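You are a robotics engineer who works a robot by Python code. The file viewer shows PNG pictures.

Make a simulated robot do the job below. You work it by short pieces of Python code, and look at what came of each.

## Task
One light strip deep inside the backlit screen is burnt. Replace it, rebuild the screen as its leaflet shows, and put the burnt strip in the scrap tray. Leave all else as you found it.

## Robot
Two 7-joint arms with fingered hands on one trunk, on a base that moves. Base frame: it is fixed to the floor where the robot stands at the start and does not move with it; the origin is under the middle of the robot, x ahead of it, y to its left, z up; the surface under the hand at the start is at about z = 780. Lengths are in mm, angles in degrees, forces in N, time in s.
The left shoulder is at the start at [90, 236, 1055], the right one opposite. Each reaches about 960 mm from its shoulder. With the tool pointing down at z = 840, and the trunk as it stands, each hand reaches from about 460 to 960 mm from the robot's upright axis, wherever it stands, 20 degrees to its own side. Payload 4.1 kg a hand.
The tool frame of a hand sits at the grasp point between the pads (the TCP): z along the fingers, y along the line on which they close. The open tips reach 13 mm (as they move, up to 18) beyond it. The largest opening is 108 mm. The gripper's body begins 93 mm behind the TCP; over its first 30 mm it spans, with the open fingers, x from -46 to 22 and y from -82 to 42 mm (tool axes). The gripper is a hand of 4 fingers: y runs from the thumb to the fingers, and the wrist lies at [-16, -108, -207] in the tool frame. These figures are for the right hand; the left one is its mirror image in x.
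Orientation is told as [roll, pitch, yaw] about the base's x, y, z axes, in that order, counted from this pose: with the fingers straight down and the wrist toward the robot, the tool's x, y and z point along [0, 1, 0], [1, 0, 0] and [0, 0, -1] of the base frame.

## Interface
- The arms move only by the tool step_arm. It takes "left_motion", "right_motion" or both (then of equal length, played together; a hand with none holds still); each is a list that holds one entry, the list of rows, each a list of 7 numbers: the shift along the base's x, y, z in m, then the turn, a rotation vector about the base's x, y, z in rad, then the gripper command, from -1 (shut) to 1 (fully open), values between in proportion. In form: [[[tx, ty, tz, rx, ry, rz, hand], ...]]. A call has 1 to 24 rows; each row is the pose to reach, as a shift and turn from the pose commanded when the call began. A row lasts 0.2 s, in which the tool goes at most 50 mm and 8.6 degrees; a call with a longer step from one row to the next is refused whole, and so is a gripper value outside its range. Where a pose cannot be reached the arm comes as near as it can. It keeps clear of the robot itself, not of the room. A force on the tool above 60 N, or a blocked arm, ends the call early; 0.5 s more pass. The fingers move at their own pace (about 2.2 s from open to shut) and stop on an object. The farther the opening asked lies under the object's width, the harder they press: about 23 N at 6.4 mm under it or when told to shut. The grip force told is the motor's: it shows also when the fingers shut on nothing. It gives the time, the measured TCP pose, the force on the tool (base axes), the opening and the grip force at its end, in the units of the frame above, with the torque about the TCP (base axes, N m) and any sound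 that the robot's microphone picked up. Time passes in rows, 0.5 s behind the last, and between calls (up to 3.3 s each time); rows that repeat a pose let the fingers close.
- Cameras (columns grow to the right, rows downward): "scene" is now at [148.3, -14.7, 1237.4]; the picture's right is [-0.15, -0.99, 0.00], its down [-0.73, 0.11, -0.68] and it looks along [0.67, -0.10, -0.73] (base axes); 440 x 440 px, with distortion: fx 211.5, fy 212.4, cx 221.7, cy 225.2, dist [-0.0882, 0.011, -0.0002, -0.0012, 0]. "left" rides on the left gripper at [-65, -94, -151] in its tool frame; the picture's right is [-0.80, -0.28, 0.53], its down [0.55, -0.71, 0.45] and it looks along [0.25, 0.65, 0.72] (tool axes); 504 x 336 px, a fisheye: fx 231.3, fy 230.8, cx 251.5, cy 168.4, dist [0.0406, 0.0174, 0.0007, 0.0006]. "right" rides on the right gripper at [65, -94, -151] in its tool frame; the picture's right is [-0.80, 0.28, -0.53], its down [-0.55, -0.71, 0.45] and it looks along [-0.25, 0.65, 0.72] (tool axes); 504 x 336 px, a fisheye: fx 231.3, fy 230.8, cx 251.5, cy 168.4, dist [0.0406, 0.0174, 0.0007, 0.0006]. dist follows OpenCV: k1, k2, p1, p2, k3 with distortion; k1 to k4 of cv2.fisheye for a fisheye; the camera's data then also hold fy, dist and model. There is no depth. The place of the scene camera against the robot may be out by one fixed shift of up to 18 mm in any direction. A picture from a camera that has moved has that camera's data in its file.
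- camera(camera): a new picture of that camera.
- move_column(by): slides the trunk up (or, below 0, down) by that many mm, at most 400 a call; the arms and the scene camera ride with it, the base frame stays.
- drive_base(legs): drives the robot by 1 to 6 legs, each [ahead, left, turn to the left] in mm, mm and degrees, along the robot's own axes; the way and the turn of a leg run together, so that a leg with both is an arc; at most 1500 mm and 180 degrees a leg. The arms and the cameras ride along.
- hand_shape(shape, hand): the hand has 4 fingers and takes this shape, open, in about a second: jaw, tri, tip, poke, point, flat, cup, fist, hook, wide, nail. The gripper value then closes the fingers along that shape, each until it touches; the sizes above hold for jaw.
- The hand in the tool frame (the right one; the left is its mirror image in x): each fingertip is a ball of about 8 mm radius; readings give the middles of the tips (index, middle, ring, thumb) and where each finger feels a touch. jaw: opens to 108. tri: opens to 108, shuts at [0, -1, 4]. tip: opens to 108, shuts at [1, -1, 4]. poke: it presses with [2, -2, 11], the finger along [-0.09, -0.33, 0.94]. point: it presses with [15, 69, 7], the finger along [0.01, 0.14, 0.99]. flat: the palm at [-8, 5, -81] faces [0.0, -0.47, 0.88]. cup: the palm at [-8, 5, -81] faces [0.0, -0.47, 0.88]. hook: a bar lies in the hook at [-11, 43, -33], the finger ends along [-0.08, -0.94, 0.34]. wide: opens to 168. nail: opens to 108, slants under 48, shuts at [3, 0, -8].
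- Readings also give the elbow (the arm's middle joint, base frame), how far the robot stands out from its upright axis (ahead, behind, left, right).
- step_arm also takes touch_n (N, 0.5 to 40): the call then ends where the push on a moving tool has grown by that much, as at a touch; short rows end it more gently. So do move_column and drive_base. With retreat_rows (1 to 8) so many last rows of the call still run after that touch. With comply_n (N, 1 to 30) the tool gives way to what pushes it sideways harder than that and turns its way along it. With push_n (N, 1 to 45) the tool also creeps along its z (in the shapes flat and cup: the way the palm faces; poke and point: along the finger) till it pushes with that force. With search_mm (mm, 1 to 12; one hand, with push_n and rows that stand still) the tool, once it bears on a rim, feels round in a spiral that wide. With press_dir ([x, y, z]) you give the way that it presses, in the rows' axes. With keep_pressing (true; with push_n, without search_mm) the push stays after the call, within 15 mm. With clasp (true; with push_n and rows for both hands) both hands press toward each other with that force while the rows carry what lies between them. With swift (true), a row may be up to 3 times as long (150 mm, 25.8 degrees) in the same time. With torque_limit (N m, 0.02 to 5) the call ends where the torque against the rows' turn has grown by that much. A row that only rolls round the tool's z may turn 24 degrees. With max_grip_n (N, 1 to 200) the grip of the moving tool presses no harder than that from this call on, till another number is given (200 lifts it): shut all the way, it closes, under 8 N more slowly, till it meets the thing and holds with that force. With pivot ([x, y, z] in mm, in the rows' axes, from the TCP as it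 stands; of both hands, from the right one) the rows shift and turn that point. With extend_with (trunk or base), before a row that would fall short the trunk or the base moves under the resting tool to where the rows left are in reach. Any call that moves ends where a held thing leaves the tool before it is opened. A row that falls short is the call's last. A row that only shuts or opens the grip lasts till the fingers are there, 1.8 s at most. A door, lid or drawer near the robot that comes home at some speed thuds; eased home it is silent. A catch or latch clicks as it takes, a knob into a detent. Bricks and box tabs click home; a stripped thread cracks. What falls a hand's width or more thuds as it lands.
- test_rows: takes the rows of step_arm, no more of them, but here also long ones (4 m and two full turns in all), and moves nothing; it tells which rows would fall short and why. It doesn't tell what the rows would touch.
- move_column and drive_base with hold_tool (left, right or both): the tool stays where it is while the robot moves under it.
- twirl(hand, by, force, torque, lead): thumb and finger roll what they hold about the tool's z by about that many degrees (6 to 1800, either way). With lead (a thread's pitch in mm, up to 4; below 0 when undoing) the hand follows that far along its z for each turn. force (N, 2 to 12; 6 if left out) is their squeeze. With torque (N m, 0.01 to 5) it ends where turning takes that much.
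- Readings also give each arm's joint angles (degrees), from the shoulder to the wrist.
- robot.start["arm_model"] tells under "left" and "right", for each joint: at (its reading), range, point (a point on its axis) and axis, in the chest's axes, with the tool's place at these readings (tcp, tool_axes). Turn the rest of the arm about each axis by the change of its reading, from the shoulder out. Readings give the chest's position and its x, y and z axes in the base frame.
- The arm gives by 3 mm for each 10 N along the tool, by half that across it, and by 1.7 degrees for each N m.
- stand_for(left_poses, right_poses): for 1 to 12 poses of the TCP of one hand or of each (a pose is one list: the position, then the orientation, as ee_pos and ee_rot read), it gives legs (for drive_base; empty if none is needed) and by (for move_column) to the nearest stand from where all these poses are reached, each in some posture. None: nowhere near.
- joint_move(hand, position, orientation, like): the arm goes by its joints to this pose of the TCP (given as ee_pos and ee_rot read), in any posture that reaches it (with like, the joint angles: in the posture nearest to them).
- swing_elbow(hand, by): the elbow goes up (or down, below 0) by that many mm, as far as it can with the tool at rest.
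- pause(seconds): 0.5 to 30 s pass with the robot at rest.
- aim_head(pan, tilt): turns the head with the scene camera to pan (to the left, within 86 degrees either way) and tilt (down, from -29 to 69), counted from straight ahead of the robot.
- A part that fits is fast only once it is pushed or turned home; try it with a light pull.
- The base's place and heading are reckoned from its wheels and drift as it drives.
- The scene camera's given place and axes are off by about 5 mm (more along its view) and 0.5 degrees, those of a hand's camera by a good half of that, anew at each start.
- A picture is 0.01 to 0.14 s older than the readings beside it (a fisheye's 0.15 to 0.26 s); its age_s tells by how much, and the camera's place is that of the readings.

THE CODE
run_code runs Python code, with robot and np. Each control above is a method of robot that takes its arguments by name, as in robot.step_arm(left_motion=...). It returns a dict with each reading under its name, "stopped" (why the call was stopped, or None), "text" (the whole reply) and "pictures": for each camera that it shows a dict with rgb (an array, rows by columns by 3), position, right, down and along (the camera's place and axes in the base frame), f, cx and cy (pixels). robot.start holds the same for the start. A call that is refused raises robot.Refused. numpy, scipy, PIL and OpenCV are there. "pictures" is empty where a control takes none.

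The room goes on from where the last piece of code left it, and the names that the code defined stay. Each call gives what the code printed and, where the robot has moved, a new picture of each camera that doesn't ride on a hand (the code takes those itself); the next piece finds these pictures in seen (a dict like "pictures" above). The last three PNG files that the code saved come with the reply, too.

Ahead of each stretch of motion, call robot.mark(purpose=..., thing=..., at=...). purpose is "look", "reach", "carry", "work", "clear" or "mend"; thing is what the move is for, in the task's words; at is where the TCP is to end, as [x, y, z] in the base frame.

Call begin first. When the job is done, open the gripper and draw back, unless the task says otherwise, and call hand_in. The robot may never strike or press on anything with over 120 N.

Request:
begin()

```text
The code runs in /workdir/runs/start0.
time_s: 0.0
left_ee_pos: [568.6, 165.5, 942.1]
left_ee_rot: [0.0, 0.1, 0.0]
left_force: [-0.8, -0.2, 0.7]
left_ft_torque: [-0.01, 0.01, 0.0]
left_opening: 107.5
left_grasp_force: 0.0
left_shape: jaw
left_fingertips: [[-9.0, 60.9, 4.8], [10.1, 61.5, 3.8], [28.6, 62.0, -0.1], [7.2, -60.6, 1.6]]
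left_joint angles: [65.1, 57.9, -45.3, 136.5, 58.6, -102.3, 80.9]
left_elbow: [378.4, 487.5, 1019.7]
right_ee_pos: [592.9, -303.6, 1020.7]
right_ee_rot: [0.0, 0.0, 0.1]
right_force: [0.0, 0.1, -0.8]
right_ft_torque: [-0.01, -0.02, -0.02]
right_opening: 107.5
right_grasp_force: 0.0
right_shape: jaw
right_fingertips: [[8.8, 60.8, 3.0], [-10.3, 62.1, 3.6], [-27.8, 62.1, -0.5], [-6.6, -61.2, 1.8]]
right_joint angles: [65.1, 75.5, -29.0, 105.1, -104.9, 91.8, -140.2]
right_elbow: [296.5, -560.7, 1085.0]
trunk travel left (down, up): [-550.0, 390.0]
robot x, y, heading: [0.5, 1.7, -0.4]
stands out: [673.0, 289.0, 566.0, 639.0]
chest position: [2.7, -0.8, 1043.5]
chest axes: [[1.0, 0.0, -0.0039], [0.0, 1.0, 0.0006], [0.0039, -0.0006, 1.0]]
head pan, tilt: [-8.5, 46.9]
at 0 s; pictures: scene
```

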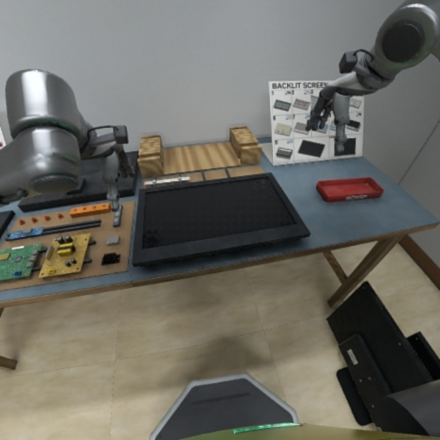

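```python
import numpy as np, cv2
from PIL import Image
print(robot.start.keys())
print(robot.start['text'] if 'text' in robot.start else '')
def sv(p,name,s=2):
    im=Image.fromarray(p['rgb']); im=im.resize((int(im.width*s),int(im.height*s)),Image.LANCZOS); im.save(name)
P={}
for c in ['scene','left','right']:
    r=robot.camera(camera=c)
    p=r['pictures'][c]; P[c]=p
    print(c,{k:v for k,v in p.items() if k!='rgb'})
    sv(p,c+'.png',3 if c=='scene' else 2.5)
print(robot.start['arm_model'])
```

```text
dict_keys(['stopped', 'text', 'time_s', 'left_ee_pos', 'left_ee_rot', 'left_force', 'left_ft_torque', 'left_opening', 'left_grasp_force', 'left_shape', 'left_fingertips', 'left_joint angles', 'left_elbow', 'right_ee_pos', 'right_ee_rot', 'right_force', 'right_ft_torque', 'right_opening', 'right_grasp_force', 'right_shape', 'right_fingertips', 'right_joint angles', 'right_elbow', 'trunk travel left (down, up)', 'robot x, y, heading', 'stands out', 'chest position', 'chest axes', 'head pan, tilt', 'pictures', 'arm_model'])
time_s: 0.0
left_ee_pos: [568.6, 165.5, 942.1]
left_ee_rot: [0.0, 0.1, 0.0]
left_force: [-0.8, -0.2, 0.7]
left_ft_torque: [-0.01, 0.01, 0.0]
left_opening: 107.5
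left_grasp_force: 0.0
left_shape: jaw
left_fingertips: [[-9.0, 60.9, 4.8], [10.1, 61.5, 3.8], [28.6, 62.0, -0.1], [7.2, -60.6, 1.6]]
left_joint angles: [65.1, 57.9, -45.3, 136.5, 58.6, -102.3, 80.9]
left_elbow: [378.4, 487.5, 1019.7]
right_ee_pos: [592.9, -303.6, 1020.7]
right_ee_rot: [0.0, 0.0, 0.1]
right_force: [0.0, 0.1, -0.8]
right_ft_torque: [-0.01, -0.02, -0.02]
right_opening: 107.5
right_grasp_force: 0.0
right_shape: jaw
right_fingertips: [[8.8, 60.8, 3.0], [-10.3, 62.1, 3.6], [-27.8, 62.1, -0.5], [-6.6, -61.2, 1.8]]
right_joint angles: [65.1, 75.5, -29.0, 105.1, -104.9, 91.8, -140.2]
right_elbow: [296.5, -560.7, 1085.0]
trunk travel left (down, up): [-550.0, 390.0]
robot x, y, heading: [0.5, 1.7, -0.4]
stands out: [673.0, 289.0, 566.0, 639.0]
chest position: [2.7, -0.8, 1043.5]
chest axes: [[1.0, 0.0, -0.0039], [0.0, 1.0, 0.0006], [0.0039, -0.0006, 1.0]]
head pan, tilt: [-8.5, 46.9]
scene {'position': array([ 148.3,  -14.7, 1237.4]), 'right': array([-0.1481, -0.989 ,  0.    ]), 'down': array([-0.7251,  0.1086, -0.68  ]), 'along': array([ 0.6725, -0.1008, -0.7332]), 'f': 211.5, 'cx': 221.7, 'cy': 225.2, 'fy': 212.4, 'dist': array([-0.0882,  0.011 , -0.0002, -0.0012,  0.    ]), 'model': 'radial', 'age_s': 0.031}
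left {'position': array([ 475.1,   99.6, 1091.4]), 'right': array([-0.2835, -0.7976, -0.5326]), 'down': array([-0.7056,  0.5495, -0.4473]), 'along': array([ 0.6494,  0.2489, -0.7185]), 'f': 231.3, 'cx': 251.5, 'cy': 168.4, 'fy': 230.8, 'dist': array([0.0406, 0.0174, 0.0007, 0.0006]), 'model': 'fisheye', 'age_s': 0.203}
right {'position': array([ 498. , -238.1, 1170.7]), 'right': array([ 0.2833, -0.7977,  0.5324]), 'down': array([-0.7053, -0.5495, -0.448 ]), 'along': array([ 0.6499, -0.2485, -0.7183]), 'f': 231.3, 'cx': 251.5, 'cy': 168.4, 'fy': 230.8, 'dist': array([0.0406, 0.0174, 0.0007, 0.0006]), 'model': 'fisheye', 'age_s': 0.233}
{'left': {'at': [65.07, 57.9, -45.27, 136.51, 58.6, -102.3, 80.88], 'range': [[-66.0, 170.0], [-23.0, 147.0], [-147.0, 147.0], [2.0, 144.0], [-164.0, 164.0], [-115.0, 115.0], [-172.0, 172.0]], 'point': [[65.9, 166.2, 0.5], [85.6, 236.1, 12.5], [164.6, 318.5, -0.1], [371.5, 490.5, -21.2], [402.1, 389.4, 10.4], [451.8, 183.2, 108.7], [485.2, 183.2, 65.0]], 'axis': [[0.0012, -0.9555, -0.295], [0.4181, -0.2675, 0.8681], [-0.6878, -0.7175, 0.1101], [0.1206, -0.2626, -0.9573], [0.0064, 0.9646, -0.2638], [-0.7844, -0.1587, -0.5996], [-0.6073, 0.0004, 0.7945]], 'slides': [False, False, False, False, False, False, False], 'tcp': [561.5, 166.9, -97.5], 'tool_axes': [[0.0001, 1.0, -0.0005], [1.0, -0.0001, 0.0069], [0.0069, -0.0005, -1.0]]}, 'right': {'at': [65.12, 75.48, -29.04, 105.09, -104.86, 91.76, -140.15], 'range': [[-66.0, 170.0], [-23.0, 147.0], [-147.0, 147.0], [2.0, 144.0], [-164.0, 164.0], [-115.0, 115.0], [-172.0, 172.0]], 'point': [[65.9, -165.1, 0.7], [85.6, -234.9, 12.8], [140.3, -335.8, 17.7], [291.4, -557.7, 45.5], [374.4, -513.2, 102.8], [473.8, -319.3, 187.5], [507.2, -319.3, 143.8]], 'axis': [[-0.0012, -0.9552, 0.296], [-0.4173, -0.2686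, -0.8682], [0.4766, -0.8781, 0.0425], [-0.474, -0.2159, 0.8537], [0.5907, 0.641, 0.4901], [-0.5096, 0.7673, -0.3893], [0.6072, 0.0001, -0.7945]], 'slides': [False, False, False, False, False, False, False], 'tcp': [583.4, -303.1, -18.8], 'tool_axes': [[-0.0006, 1.0, -0.0003], [1.0, 0.0006, 0.0068], [0.0068, -0.0003, -1.0]]}}
at 0 s; pictures: scene.png, left.png, right.png
```

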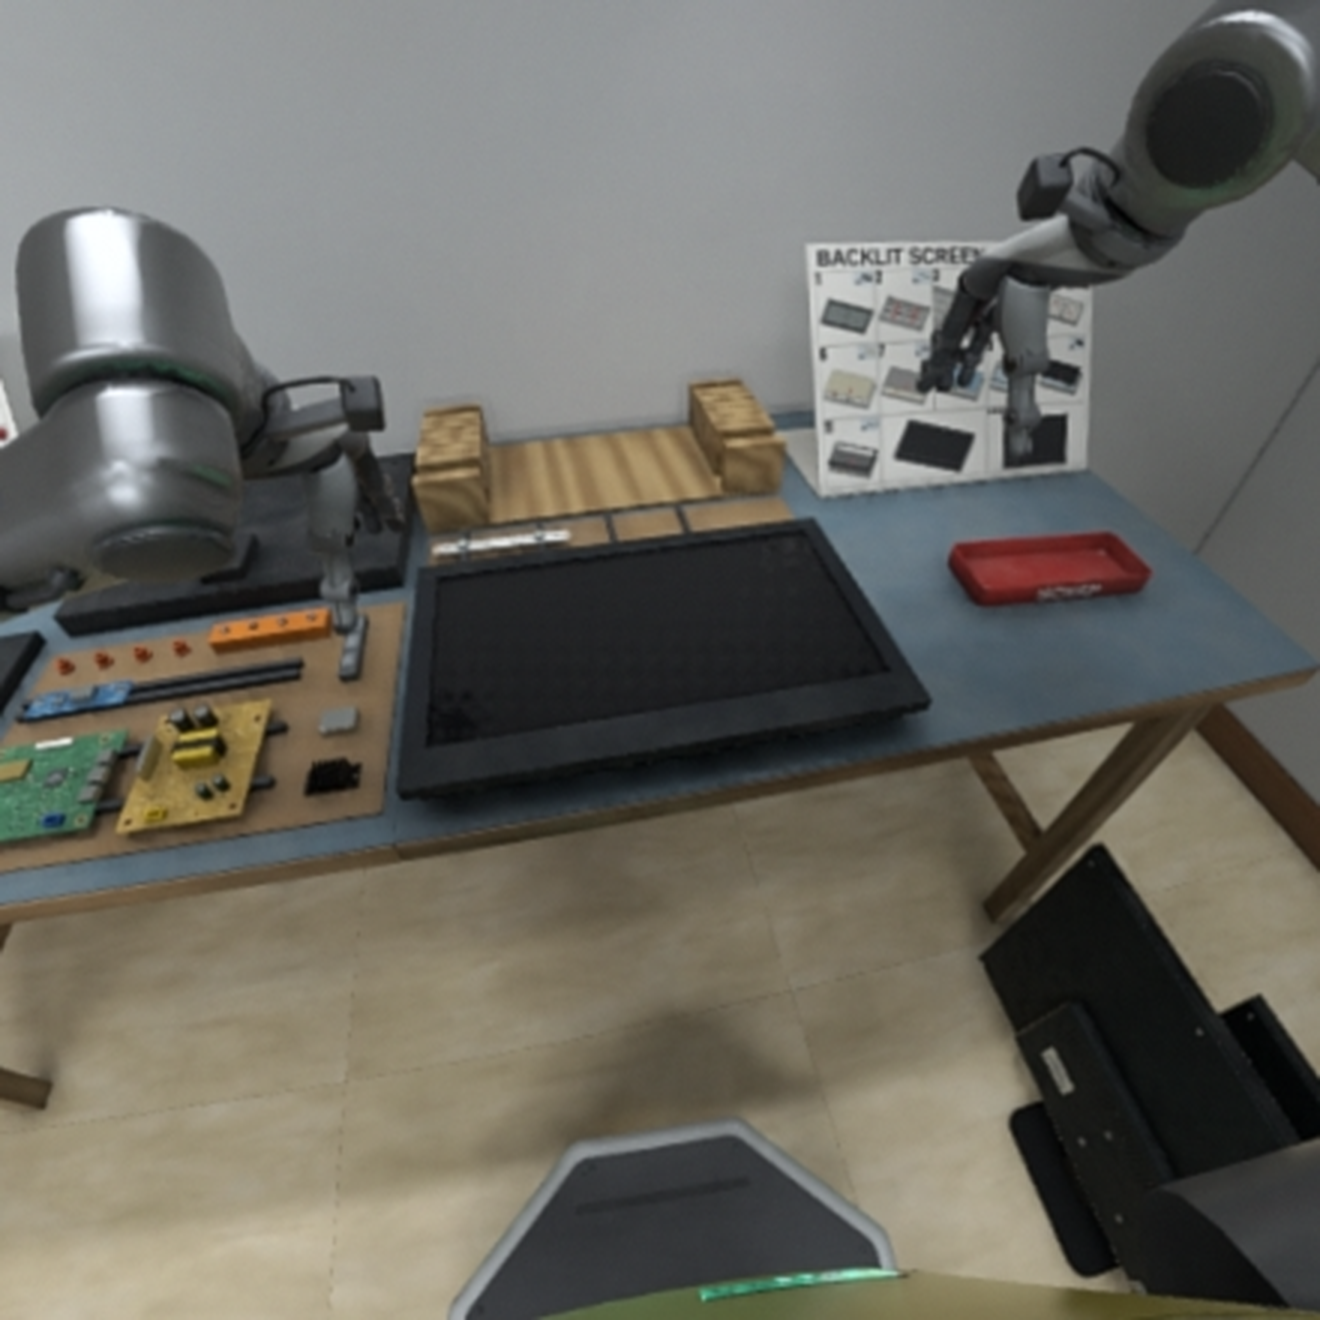

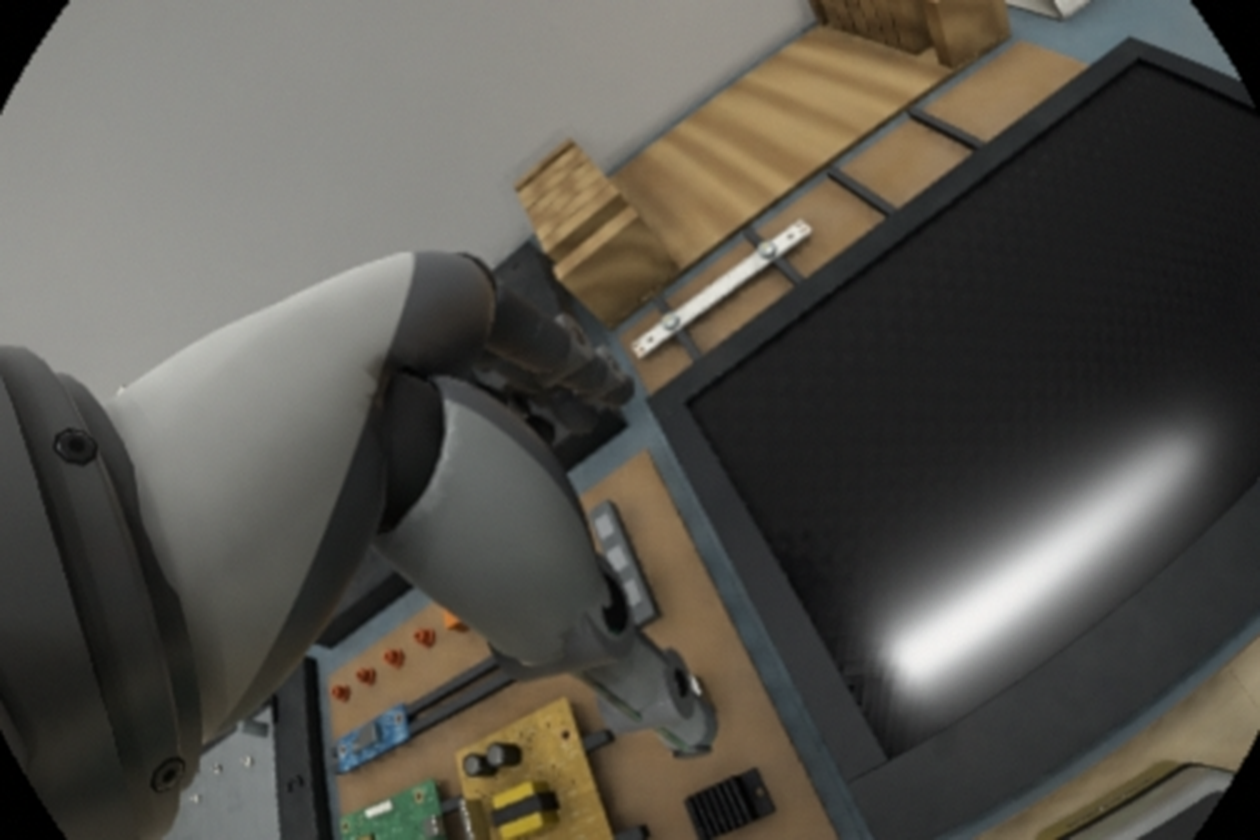

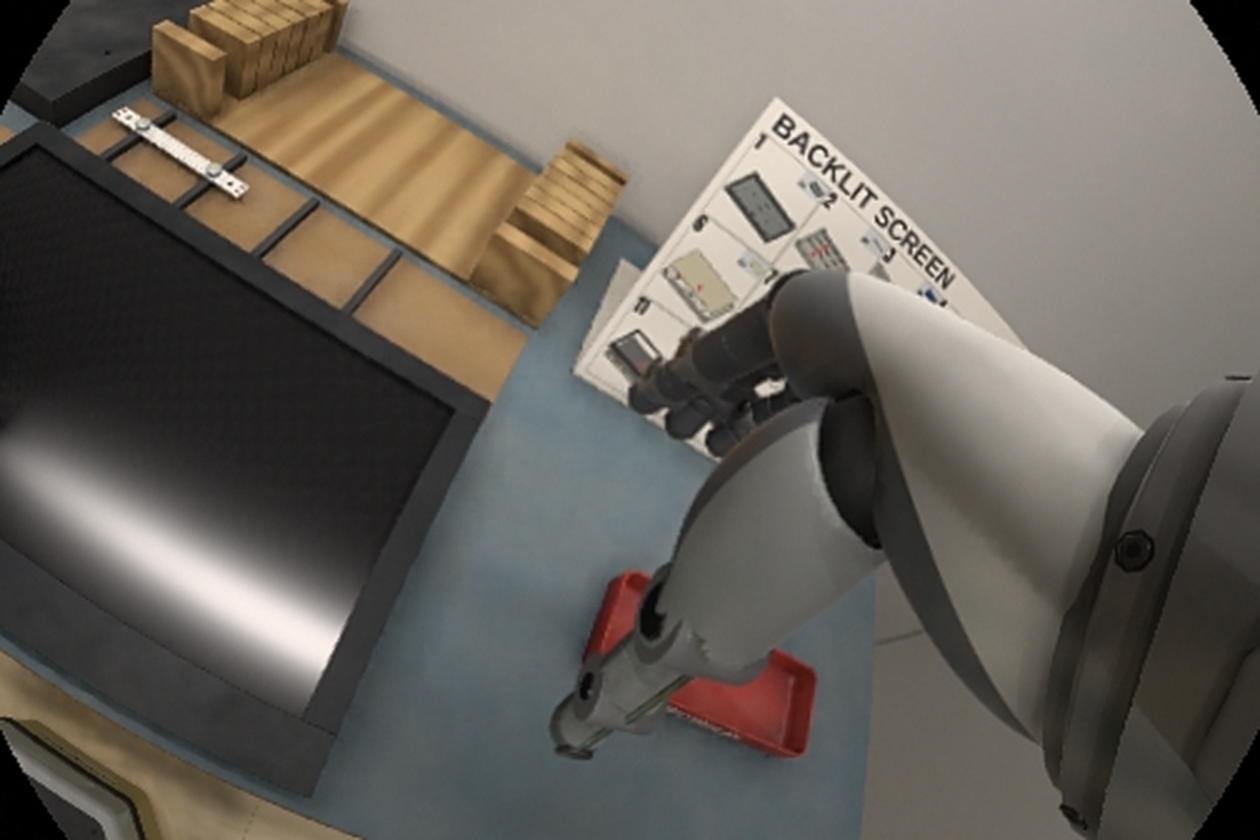

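```python
import pickle, os
from scipy.spatial.transform import Rotation as Rot
def Kmat(p): return np.array([[p['f'],0,p['cx']],[0,p.get('fy',p['f']),p['cy']],[0,0,1.]])
def Rcam(p): return np.array([p['right'],p['down'],p['along']],float) # rows
def proj(p,X):
    X=np.asarray(X,float); sh=X.shape[:-1]
    Y=(X.reshape(-1,3)-p['position'])@Rcam(p).T
    d=np.asarray(p['dist'],float)
    if p['model']=='fisheye':
        r=np.hypot(Y[:,0],Y[:,1])+1e-12; th=np.arctan2(r,Y[:,2])
        td=th*(1+d[0]*th**2+d[1]*th**4+d[2]*th**6+d[3]*th**8)
        x=td*Y[:,0]/r; y=td*Y[:,1]/r
    else:
        z=np.maximum(Y[:,2],1e-6); a=Y[:,0]/z; b=Y[:,1]/z; r2=np.minimum(a*a+b*b,9)
        k=1+d[0]*r2+d[1]*r2**2+d[4]*r2**3
        x=a*k+2*d[2]*a*b+d[3]*(r2+2*a*a); y=b*k+d[2]*(r2+2*b*b)+2*d[3]*a*b
    return np.stack([p['f']*x+p['cx'],p['fy']*y+p['cy']],-1).reshape(*sh,2)
def ray(p,uv):
    uv=np.asarray(uv,float).reshape(-1,1,2); d=np.asarray(p['dist'],float)
    if p['model']=='fisheye':
        x=(uv[:,0,0]-p['cx'])/p['f']; y=(uv[:,0,1]-p['cy'])/p['fy']; td=np.hypot(x,y)+1e-12; th=td.copy()
        for _ in range(30):
            f=th*(1+d[0]*th**2+d[1]*th**4+d[2]*th**6+d[3]*th**8)-td
            th-=f/(1+3*d[0]*th**2+5*d[1]*th**4+7*d[2]*th**6+9*d[3]*th**8)
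        v=np.stack([np.sin(th)*x/td,np.sin(th)*y/td,np.cos(th)],-1)
    else:
        n=cv2.undistortPointsIter(uv,Kmat(p),d,None,None,(3,100,1e-9))[:,0]
        v=np.c_[n,np.ones(len(n))]; v/=np.linalg.norm(v,axis=1)[:,None]
    return v@Rcam(p)
def onz(p,uv,z):
    v=ray(p,uv); t=(z-p['position'][2])/v[:,2]; return np.squeeze(p['position']+v*t[:,None])
def onplane(p,uv,p0,n):
    v=ray(p,uv); t=((np.array(p0)-p['position'])@np.array(n))/(v@np.array(n)); return np.squeeze(p['position']+v*t[:,None])
def tri(*obs):
    A=np.zeros((3,3)); b=np.zeros(3); L=[]
    for p,uv in obs:
        v=ray(p,uv)[0]; M=np.eye(3)-np.outer(v,v); A+=M; b+=M@p['position']; L.append((M,p['position']))
    X=np.linalg.solve(A,b); return X.round(1),[round(float(np.linalg.norm(M@(X-o))),1) for M,o in L]
def plane_view(p,o,u,v,w,h,res=1.0):
    # o: top-left point, u right dir, v down dir
    gx,gy=np.meshgrid(np.arange(0,w,res),np.arange(0,h,res))
    X=np.array(o,float)+gx[...,None]*np.array(u,float)+gy[...,None]*np.array(v,float)
    uv=proj(p,X).astype(np.float32)
    return cv2.remap(p['rgb'],uv[...,0],uv[...,1],cv2.INTER_CUBIC)
def ortho(p,z,x0,x1,y0,y1,res=0.5,name=None,grid=50,gain=1.0,gamma=1.0):
    im=plane_view(p,[x1,y1,z],[0,-1,0],[-1,0,0],y1-y0,x1-x0,res)
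    im=(255*np.clip(gain*(im/255.)**gamma,0,1)).astype(np.uint8).copy()
    if grid:
        for x in np.arange(np.ceil(x0/grid)*grid,x1,grid):
            r=int(round((x1-x)/res)); cv2.line(im,(0,r),(14,r),(255,255,0),1); cv2.putText(im,str(int(x)),(16,r+4),0,0.4,(255,255,0),1)
            for y in np.arange(np.ceil(y0/grid)*grid,y1,grid):
                c=int(round((y1-y)/res)); cv2.drawMarker(im,(c,r),(0,255,255),cv2.MARKER_CROSS,5,1)
        for y in np.arange(np.ceil(y0/grid)*grid,y1,grid):
            c=int(round((y1-y)/res)); cv2.line(im,(c,0),(c,14),(255,255,0),1); cv2.putText(im,str(int(y)),(c-12,26),0,0.4,(255,255,0),1)
    if name: Image.fromarray(im).save(name)
    return im
def crop(p,u0,v0,u1,v1,s,name=None,gain=1.0,gamma=1.0,tick=10):
    a=p['rgb'][v0:v1,u0:u1]
    im=cv2.resize(a,None,fx=s,fy=s,interpolation=cv2.INTER_CUBIC)
    im=(255*np.clip(gain*(im/255.)**gamma,0,1)).astype(np.uint8).copy()
    if tick:
        for u in range(-(-u0//tick)*tick,u1,tick):
            c=int((u-u0+.5)*s); cv2.line(im,(c,0),(c,8),(255,255,0),1); cv2.putText(im,str(u),(c-12,20),0,0.38,(255,255,0),1)
        for v in range(-(-v0//tick)*tick,v1,tick):
            r=int((v-v0+.5)*s); cv2.line(im,(0,r),(8,r),(255,255,0),1); cv2.putText(im,str(v),(10,r+4),0,0.38,(255,255,0),1)
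    if name: Image.fromarray(im).save(name)
    return im
def f3(u,v,s): return ((u+.5)/s-.5,(v+.5)/s-.5)
S0,L0,R0=P['scene'],P['left'],P['right']
print('bezel far left',tri((S0,f3(418,567,3)),(L0,f3(648,398,2.5)),(R0,f3(44,123,2.5))))
print('bezel far right',tri((S0,f3(814,518,3)),(L0,f3(1131,38,2.5)),(R0,f3(490,402,2.5))))
print('bezel near right',tri((S0,f3(931,702,3)),(R0,f3(313,795,2.5))))
print('leaflet tl',tri((S0,f3(806,244,3)),(R0,f3(777,97,2.5))))
print('leaflet bl',tri((S0,f3(820,497,3)),(R0,f3(573,373,2.5))))
print('strip left end',tri((S0,f3(433,551,3)),(L0,f3(636,350,2.5)),(R0,f3(116,114,2.5))))
print('strip right end',tri((S0,f3(570,536,3)),(L0,f3(808,228,2.5)),(R0,f3(245,192,2.5))))
print('mat corner far right',tri((S0,f3(783,499,3)),(L0,f3(1021,41,2.5)),(R0,f3(528,335,2.5))))
ortho(S0,780,350,1000,-700,700,1.0,'o.png')
crop(S0,262,75,372,172,11,'c.png')
crop(S0,125,115,320,280,6,'d.png',gamma=0.6)
```

```text
bezel far left (array([710.8, 167.7, 837.6]), [4.6, 2.9, 1.9])
bezel far right (array([ 734.5, -259.9,  838.3]), [12.0, 3.7, 9.3])
bezel near right (array([ 463.6, -281.4,  830.3]), [10.7, 10.7])
leaflet tl (array([ 910.6, -283.6, 1072.3]), [0.5, 0.5])
leaflet bl (array([ 819.8, -304.1,  815.4]), [9.5, 9.5])
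strip left end (array([780.8, 167.9, 809.4]), [6.3, 4.3, 2.1])
strip right end (array([791.8,  13.1, 804.7]), [9.6, 4.4, 6.6])
mat corner far right (array([ 847. , -258.9,  796.5]), [14.6, 4.7, 10.7])
at 0 s; pictures: o.png, c.png, d.png
```

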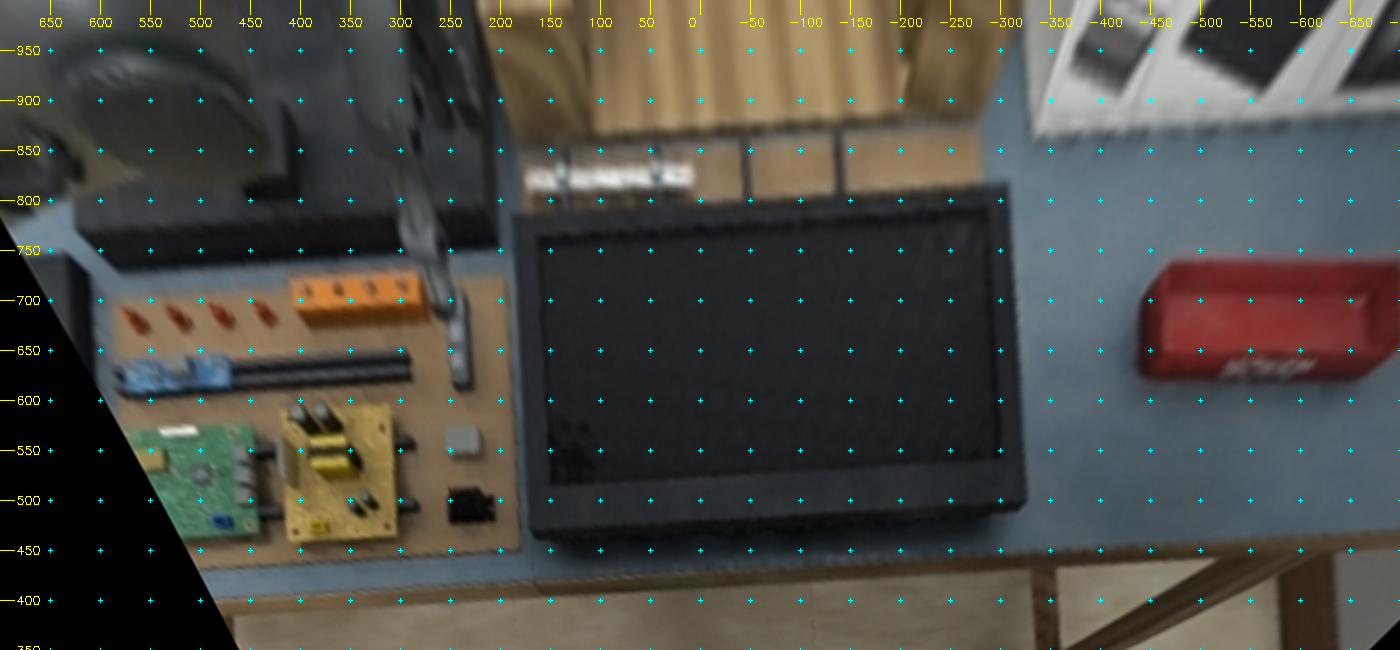

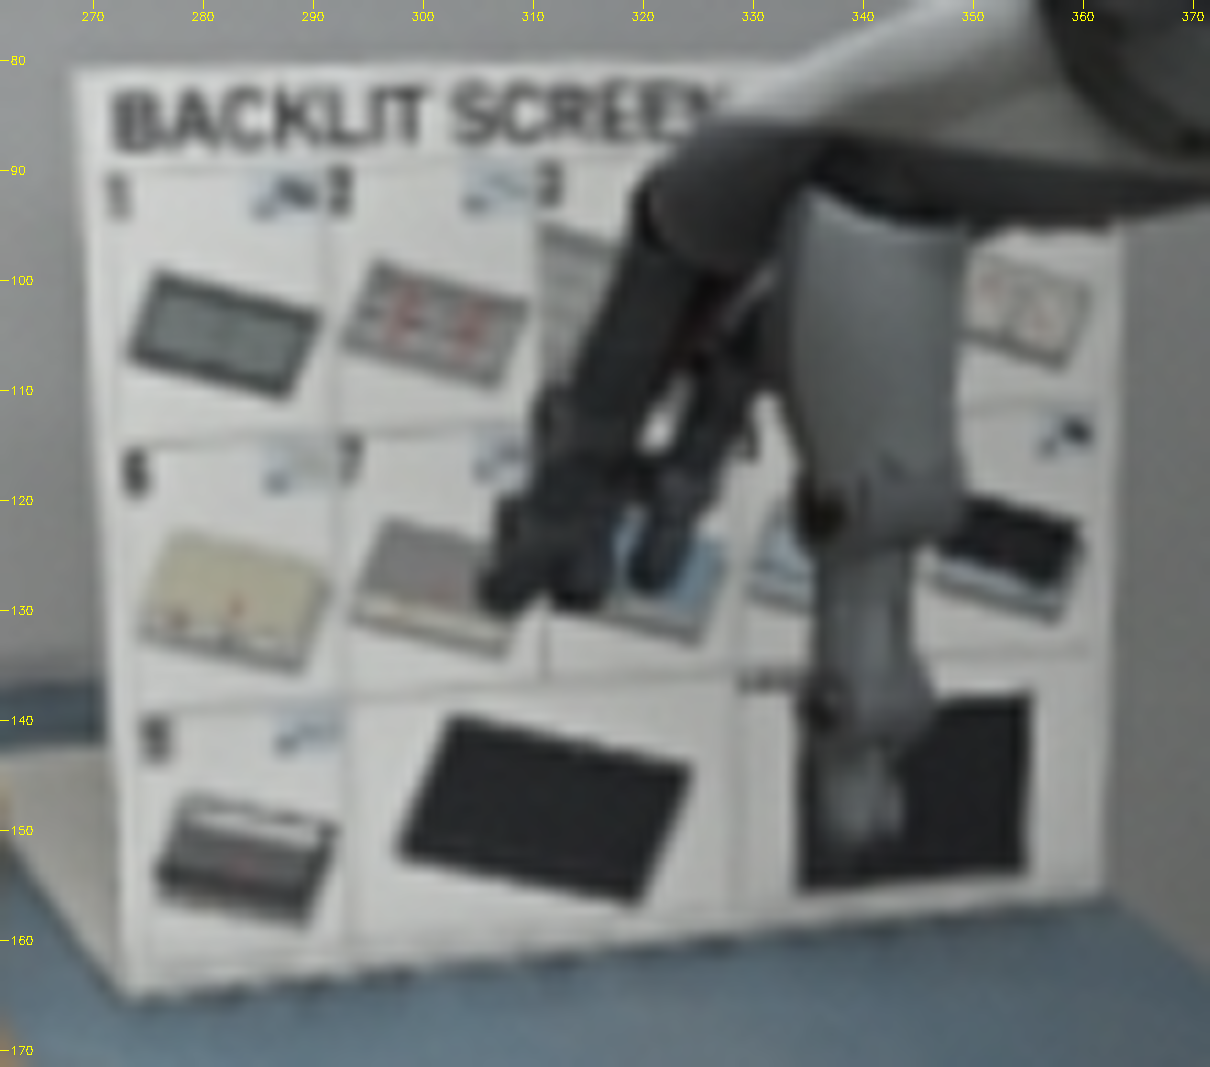

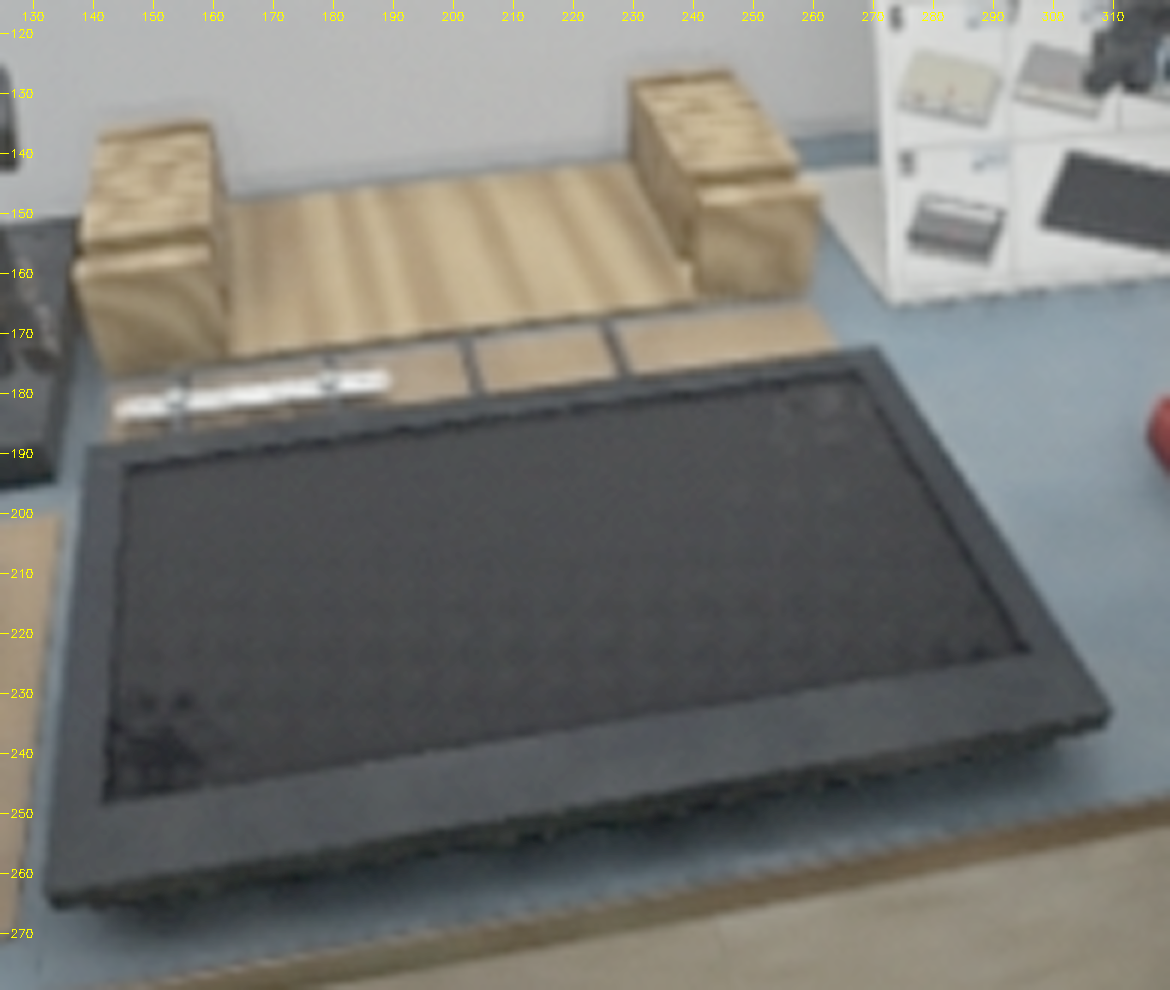

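```python
from scipy.optimize import least_squares
obs=[
 [('S',f3(418,567,3)),('L',f3(648,398,2.5)),('R',f3(44,123,2.5))],
 [('S',f3(814,518,3)),('L',f3(1131,38,2.5)),('R',f3(490,402,2.5))],
 [('S',f3(931,702,3)),('R',f3(313,795,2.5))],
 [('S',f3(806,244,3)),('R',f3(777,97,2.5))],
 [('S',f3(820,497,3)),('R',f3(573,373,2.5)),('L',f3(1061,20,2.5))],
 [('S',f3(433,551,3)),('L',f3(636,350,2.5)),('R',f3(116,114,2.5))],
 [('S',f3(570,536,3)),('L',f3(808,228,2.5)),('R',f3(245,192,2.5))],
 [('S',f3(783,499,3)),('L',f3(1021,41,2.5)),('R',f3(528,335,2.5))],
 [('S',(144.5,191.5)),('L',f3(688,404,2.5)),('R',f3(38,143,2.5))],
 [('S',(268.3,175.8)),('L',f3(1140,58,2.5)),('R',f3(455,408,2.5))],
 [('S',(296,223)),('R',f3(303,718,2.5))],
 [('S',(141.5,247.8)),('L',f3(888,760,2.5))],
 [('S',f3(404,603,3)),('L',f3(647,452,2.5))],
 [('S',f3(271,699,3)),('L',f3(567,697,2.5))],
]
cams={'S':S0,'L':L0,'R':R0}
def adj(p,d):
    q=dict(p); q['position']=p['position']+d[:3]; R=Rot.from_rotvec(np.radians(d[3:6])).as_matrix()
    for k in ['right','down','along']: q[k]=R@p[k]
    return q
X0=np.array([tri(*[(cams[c],uv) for c,uv in o])[0] for o in obs])
def res(x):
    cs={c:adj(cams[c],x[6*i:6*i+6]) for i,c in enumerate('SLR')}
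    X=x[18:].reshape(-1,3); r=[]
    for j,o in enumerate(obs):
        for c,uv in o: r+=list((proj(cs[c],X[j])-uv)/0.6)
    r+=list(x[:3]/12)+list(x[3:6]/0.4)+list(x[6:9]/2)+list(x[9:12]/0.25)+list(x[12:15]/2)+list(x[15:18]/0.25)
    return np.array(r)
s=least_squares(res,np.r_[np.zeros(18),X0.ravel()])
print(s.x[:18].reshape(3,6).round(2)); print(s.x[18:].reshape(-1,3).round(1)); print(np.std(s.fun))
Sadj=s.x[:6].copy(); S0a=adj(S0,Sadj)
print('br',onz(S0a,f3(1088,470,3),781),'bl',onz(S0a,f3(820,497,3),781))
```

```text
[[ 1.386e+01  9.360e+00 -7.720e+00  1.200e-01 -1.500e-01  2.900e-01]
 [ 1.010e+00  4.100e-01  4.700e-01 -9.000e-02  3.000e-02  2.200e-01]
 [-1.390e+00 -6.700e-01 -2.500e-01  1.000e-02  6.000e-02 -1.900e-01]]
[[ 713.8  172.3  835.8]
 [ 735.9 -253.   839.4]
 [ 467.9 -272.7  832.2]
 [ 999.6 -295.8 1049.9]
 [ 847.1 -303.3  794.5]
 [ 785.3  173.3  807.2]
 [ 795.5   18.4  803.2]
 [ 849.3 -251.9  797.2]
 [ 693.4  152.   836.6]
 [ 715.1 -235.2  840.1]
 [ 502.  -249.6  837.9]
 [ 477.5  139.2  840.4]
 [ 715.   201.2  790.8]
 [ 578.8  301.4  805. ]]
0.6149586522080844
br [ 898.84265515 -746.22771949  781.        ] bl [ 868.41598488 -313.68803747  781.        ]
at 0 s; pictures: none, as the robot has not moved
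```

```python
R_home=np.array([[0,1,0],[1,0,0],[0,0,-1.]]).T  # columns tool x,y,z
def Rtool(rpy): return Rot.from_euler('xyz',rpy,degrees=True).as_matrix()@R_home
def rpy_of(R): return Rot.from_matrix(R@R_home.T).as_euler('xyz',degrees=True)
st=robot.start
CAMT={}
for h,p in (('left',L0),('right',R0)):
    R=Rtool(st[h+'_ee_rot']); t=np.array(st[h+'_ee_pos'])
    CAMT[h]=dict(pos=R.T@(p['position']-t),Rc=Rcam(p)@R)
print(CAMT)
def virt(h,pos,R):
    q=dict(L0 if h=='left' else R0); q['position']=np.array(pos)+R@CAMT[h]['pos']; M=CAMT[h]['Rc']@R.T
    q['right'],q['down'],q['along']=M; return q
poly=np.array([(625,400),(700,325),(780,268),(850,265),(1000,340),(1140,420),(1260,365),(1260,840),(1050,840),(1030,745),(950,675),(880,565),(760,688),(670,715),(590,765),(545,740),(555,700),(635,600),(695,490),(715,460),(625,415)])/2.5
free=np.ones((336,504),np.uint8); cv2.fillPoly(free,[poly.astype(np.int32)],0)
yy,xx=np.mgrid[:336,:504]; free[np.hypot(xx-251.5,yy-168.4)>270]=0; free[0]=free[-1]=0; free[:,0]=free[:,-1]=0
from scipy.ndimage import distance_transform_edt as edt, map_coordinates
pad=300; fp=np.pad(free,pad); sd=edt(fp)-edt(1-fp)
bl=np.array([858,-308,786.]); br=np.array([886,-730,786.]); tl=np.array([995,-298,1050.])
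G=np.array([bl+a*(br-bl)+b*(tl-bl) for a in np.linspace(0.02,.98,7) for b in np.linspace(0.02,.88,5)])
nl=np.cross(br-bl,tl-bl); nl/=np.linalg.norm(nl); print(nl)
handpts=np.array([[x,y,z] for x in(-51,25) for y in (-70,78) for z in (-140,12)]+[[65,-94,-151],[-16,-108,-207]])
def cost(x,v=False):
    R=Rtool(x[3:]); q=virt('right',x[:3],R); uv=proj(q,G)
    m=map_coordinates(sd,[uv[:,1]+pad,uv[:,0]+pad],order=1,mode='nearest')
    d=G-q['position']; r=np.linalg.norm(d,axis=1); c=np.abs(d@nl)/r
    rs=r/231/np.sqrt(c)
    H=x[:3]+handpts@R.T
    cl=((H-bl)@nl).min(); cz=H[:,2].min()
    if v: print(m.min(),rs.max(),rs.mean(),cl,cz)
    return rs.mean()+0.02*np.sum(np.maximum(0,4-m))+0.05*max(0,45-cl)+0.05*max(0,870-cz)+0.00004*np.sum(x[3:]**2)
from scipy.optimize import minimize
best=[]
for yaw in (-70,-50,-20):
  for pit in (0,-30):
    for rol in (-30,0,20):
      s=minimize(cost,[760,-600,920,rol,pit,yaw],method='Powell'); best.append((s.fun,s.x))
best.sort(key=lambda a:a[0])
for f,x in best[:5]: print(round(f,3),x.round(0)); cost(x,True)
```

```text
{'left': {'pos': array([ -65.9       ,  -93.76043512, -149.1365844 ]), 'Rc': array([[-0.7976    , -0.28257001,  0.53309399],
       [ 0.5495    , -0.70481824,  0.44853082],
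       [ 0.2489    ,  0.65065303,  0.71736549]])}, 'right': {'pos': array([  65.6655319 ,  -94.78553645, -150.        ]), 'Rc': array([[-0.79819324,  0.28190732, -0.5324    ],
       [-0.54826818, -0.70625798,  0.448     ],
       [-0.24963391,  0.6494653 ,  0.7183    ]])}}
[-0.88515843 -0.05873089  0.46156823]
1.867 [ 727. -576.  931.   19.  -24.  -35.]
3.9990705241207856 2.3016544191918142 1.7790449382339315 146.41224738389883 877.1224830612686
1.89 [ 789. -547. 1025.  -51.  -23.   28.]
3.9999942204581433 2.3645537630370352 1.7356338502549127 123.13950978463036 972.2876396239958
1.958 [ 745. -627. 1029.    7.    0.  -20.]
3.7917418414934216 2.5067443242354264 1.936328553467832 153.54444167389138 1010.6346066738733
1.96 [ 703. -618.  973.    7.  -22.  -20.]
3.9999999633724013 2.219500661243577 1.9219565656929969 180.7462356542867 929.8702327085834
2.027 [ 686. -576.  962.    4.  -30.  -24.]
3.9972884977357808 2.524754936556063 1.9665365495218838 195.4412818921864 913.0264564293554
at 0 s; pictures: none, as the robot has not moved
```

```python
def mkG(a0,a1,b0,b1): return np.array([bl+a*(br-bl)+b*(tl-bl) for a in np.linspace(a0,a1,5) for b in np.linspace(b0,b1,5)])
for nm,g in (('right',mkG(.42,.98,.05,.88)),('left',mkG(.02,.58,.3,.88))):
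    G=g; best=[]
    for yaw in (-60,-30,10):
      for pit in (0,-25):
        for rol in (-30,10):
          s=minimize(cost,[760,-650 if nm=='right' else -480,940,rol,pit,yaw],method='Powell'); best.append((s.fun,s.x))
    best.sort(key=lambda a:a[0])
    print(nm)
    for f,x in best[:5]: print(round(f,3),x.round(0)); cost(x,True)
```

```text
right
1.336 [ 844. -694.  939.   10.  -25.  -30.]
4.000000000004491 1.595253003954322 1.2713000180883425 49.79254091960644 890.3543604306425
1.339 [ 850. -704.  948.   10.  -21.  -28.]
4.000731887846449 1.6200889893901298 1.285619444390031 45.00079540665107 903.3350454302802
1.431 [ 823. -680.  954.   11.  -15.  -37.]
3.999999999999996 1.8095262812471802 1.3635102532699395 69.07701786954914 915.3367719013963
1.441 [ 818. -657.  938.   10.  -25.  -43.]
3.999999999999945 1.8333333152387767 1.3373933671910954 75.78499997992537 889.7923164052642
1.456 [ 894. -668. 1031.  -12.  -28.    7.]
4.000000062108427 1.8474044152874862 1.4175633130804222 45.00037591464246 983.728121661559
left
1.279 [ 853. -496.  959.   13.  -24.  -43.]
3.999999999999102 1.60332777815941 1.1768650214270326 45.014852726515976 909.2767223301854
1.285 [ 841. -486.  940.   10.  -25.  -42.]
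4.000000000034127 1.6146657045017059 1.1845959781164146 45.59804928076182 891.4503600083099
1.288 [ 859. -514.  974.   15.  -24.  -38.]
4.0017676697872835 1.5392318938880425 1.2006270068862817 45.00000001114428 923.3236994195702
1.294 [ 829. -490.  961.    7.    0.  -36.]
4.016031803824196 1.6850613196186763 1.2402393380751784 45.00001066187369 942.8264360685436
1.311 [ 826. -530.  940.   10.  -25.  -30.]
3.9999999959600245 1.4790651157455377 1.24584087026391 57.01959241451827 891.2810568538065
at 0 s; pictures: none, as the robot has not moved
```

```python
from scipy.spatial.transform import Slerp
ST=dict(robot.start); GR={'left':1.0,'right':1.0}
def upd(r):
    for k,v in r.items():
        if k not in('pictures',): ST[k]=v
    return r
def pos(h): return np.array(ST[h+'_ee_pos'],float)
def rot(h): return Rtool(ST[h+'_ee_rot'])
def show(r,hands=('left','right'),extra=False):
    print('t',r.get('time_s'),'stopped:',r.get('stopped'))
    for h in hands:
        print(' ',h,r[h+'_ee_pos'],r[h+'_ee_rot'],'F',r[h+'_force'],'T',r[h+'_ft_torque'],'open',r[h+'_opening'],'gf',r[h+'_grasp_force'])
        if extra: print('    tips',r[h+'_fingertips'],'q',r[h+'_joint angles'],'elb',r[h+'_elbow'])
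    known=set(robot.start.keys())
    for k,v in r.items():
        if k not in known: print('  *',k,':',v)
def g_of(mm,full=108.): return float(np.clip(2*mm/full-1,-1,1))
def asR(o): 
    o=np.asarray(o,float); return o if o.shape==(3,3) else Rtool(o)
def dense(p0,R0_,g0,wps,blend=0.0):
    # wps: (pos,rot|None,grip|None); returns dense path
    Ps=[p0];Rs=[R0_];Gs=[g0]
    for w in wps:
        Ps.append(np.array(w[0],float)); Rs.append(asR(w[1]) if len(w)>1 and w[1] is not None else Rs[-1]); Gs.append(w[2] if len(w)>2 and w[2] is not None else Gs[-1])
    return np.array(Ps),Rs,np.array(Gs)
def mkrows(hw,v=40,w=7.0,n=None,ease=True,hold=0):
    # hw: {hand: waypoints} equal count; v mm/row max, w deg/row max
    D={h:dense(pos(h),rot(h),GR[h],wp) for h,wp in hw.items()}
    m=len(next(iter(hw.values())))
    seg=np.zeros(m)
    for h,(Ps,Rs,Gs) in D.items():
        for i in range(m):
            a=np.degrees(Rot.from_matrix(Rs[i+1]@Rs[i].T).magnitude())
            vi=v[i] if np.ndim(v) else v
            seg[i]=max(seg[i],np.linalg.norm(Ps[i+1]-Ps[i])/vi,a/w,1e-3)
    T=np.r_[0,np.cumsum(seg)]
    if n is None: n=int(np.ceil(T[-1]+(1.0 if ease and T[-1]>1.5 else 0)))
    n=max(n,1)
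    wt=np.ones(n)
    if ease and n>=3: wt[0]=wt[-1]=0.5
    ts=np.cumsum(wt)/wt.sum()*T[-1]
    out={}
    for h,(Ps,Rs,Gs) in D.items():
        sl=Slerp(T,Rot.from_matrix(np.array(Rs))); rows=[]
        for t in np.clip(ts,0,T[-1]):
            p=np.array([np.interp(t,T,Ps[:,k]) for k in range(3)])
            rv=(sl(t)*Rot.from_matrix(Rs[0]).inv()).as_rotvec()
            rows.append([*map(float,(p-Ps[0])/1000),*map(float,rv),float(np.interp(t,T,Gs))])
        rows+= [list(rows[-1]) for _ in range(hold)]
        out[h+'_motion']=[rows]
    return out
def test(hw,**k):
    m=mkrows(hw,**k); r=robot.test_rows(**m); print(len(next(iter(m.values()))[0]),'rows;',r['text'][:900]); return r
def move(hw,v=40,w=7.0,n=None,ease=True,hold=0,quiet=False,extra=False,**kw):
    m=mkrows(hw,v,w,n,ease,hold)
    r=upd(robot.step_arm(**m,**kw))
    for h in hw: GR[h]=m[h+'_motion'][0][-1][6]
    if not quiet: show(r,list(hw),extra)
    return r
PICS=[]
def cam(c):
    p=robot.camera(camera=c)['pictures'][c]
    if c=='scene': p=adj(p,Sadj)
    PICS.append((c,p)); return p
test({'right':[([825,-680,945],[10,-25,-30]),([826,-520,945],)]})
```

```text
17 rows; every row is in reach
right fingertips at the last pose, as now bent (base frame): [[877.0, -540.0, 968.0], [870.0, -557.0, 965.0], [860.0, -573.0, 966.0], [773.0, -499.0, 916.0]]
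at 0 s; pictures: scene
```

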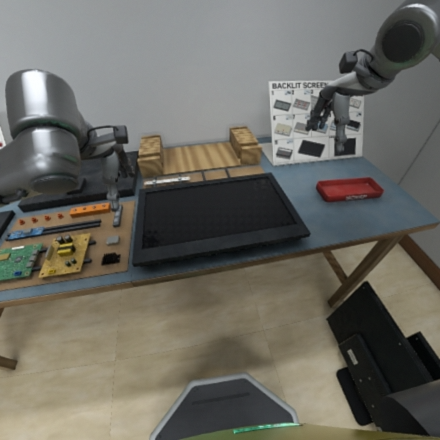

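```python
robot.mark(purpose='look',thing='leaflet',at=[825,-680,945])
r=move({'right':[([825,-680,945],[10,-25,-30])]},v=45,extra=True)
R1=cam('right'); sv(R1,'r.png',3)
S1=cam('scene')
```

```text
t 3.5 stopped: None
  right [822.2, -682.3, 945.2] [10.2, -24.9, -29.8] F [0.4, -0.2, -0.2] T [0.0, -0.06, 0.0] open 107.5 gf 0.1
    tips [[8.8, 60.8, 3.0], [-10.3, 62.1, 3.6], [-27.8, 62.1, -0.5], [-6.6, -61.2, 1.8]] q [61.6, 70.7, -42.3, 37.9, -101.6, 34.8, -171.1] elb [316.9, -546.4, 1044.7]
  * right joints allow a turn about the tool's z of : [60.0, 0.0]
at 4 s; pictures: scene, r.png
```

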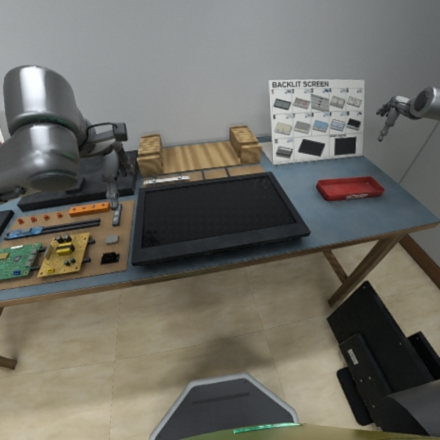

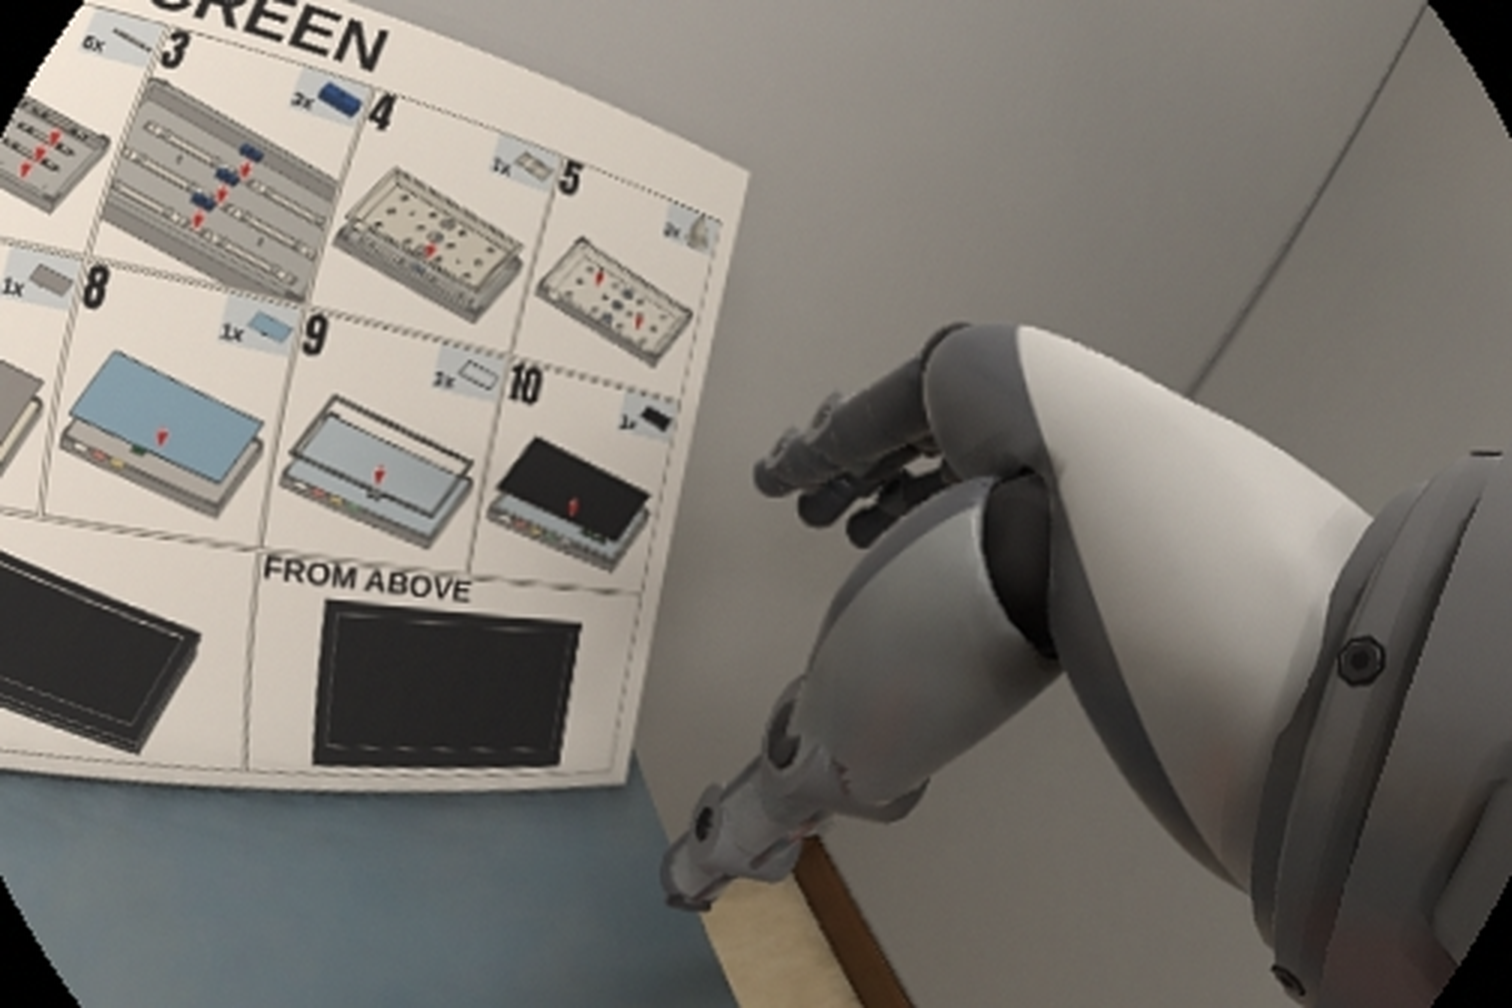

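```python
crop(S1,262,72,372,172,10,'c.png')
tr_,e=tri((R1,f3(750,172,3)),(S1,(364.3,79.7))); print(tr_,e)
br_,e=tri((R1,f3(627,783,3)),(S1,(362,156))); print(br_,e)
print(tri((R1,f3(325,600,3)),(S1,(334.3,138.5))))
print(tri((R1,f3(313,764,3)),(S1,(334.3,155.3))))
print(tri((R1,f3(139,752,3)),(S1,(319.7,157))))
print(tri((R1,f3(200,634,3)),(S1,(324.6,144))))
```

```text
[1025.2 -709.3 1051.4] [1.0, 1.0]
[ 881.4 -724.6  789.6] [1.3, 1.3]
(array([ 907.6, -576.3,  860.3]), [0.1, 0.1])
(array([ 874.1, -579.3,  803.2]), [0.3, 0.3])
(array([ 871.7, -512.1,  800.2]), [0.2, 0.2])
(array([ 896.4, -532.1,  843.5]), [0.1, 0.1])
at 4 s; pictures: c.png
```

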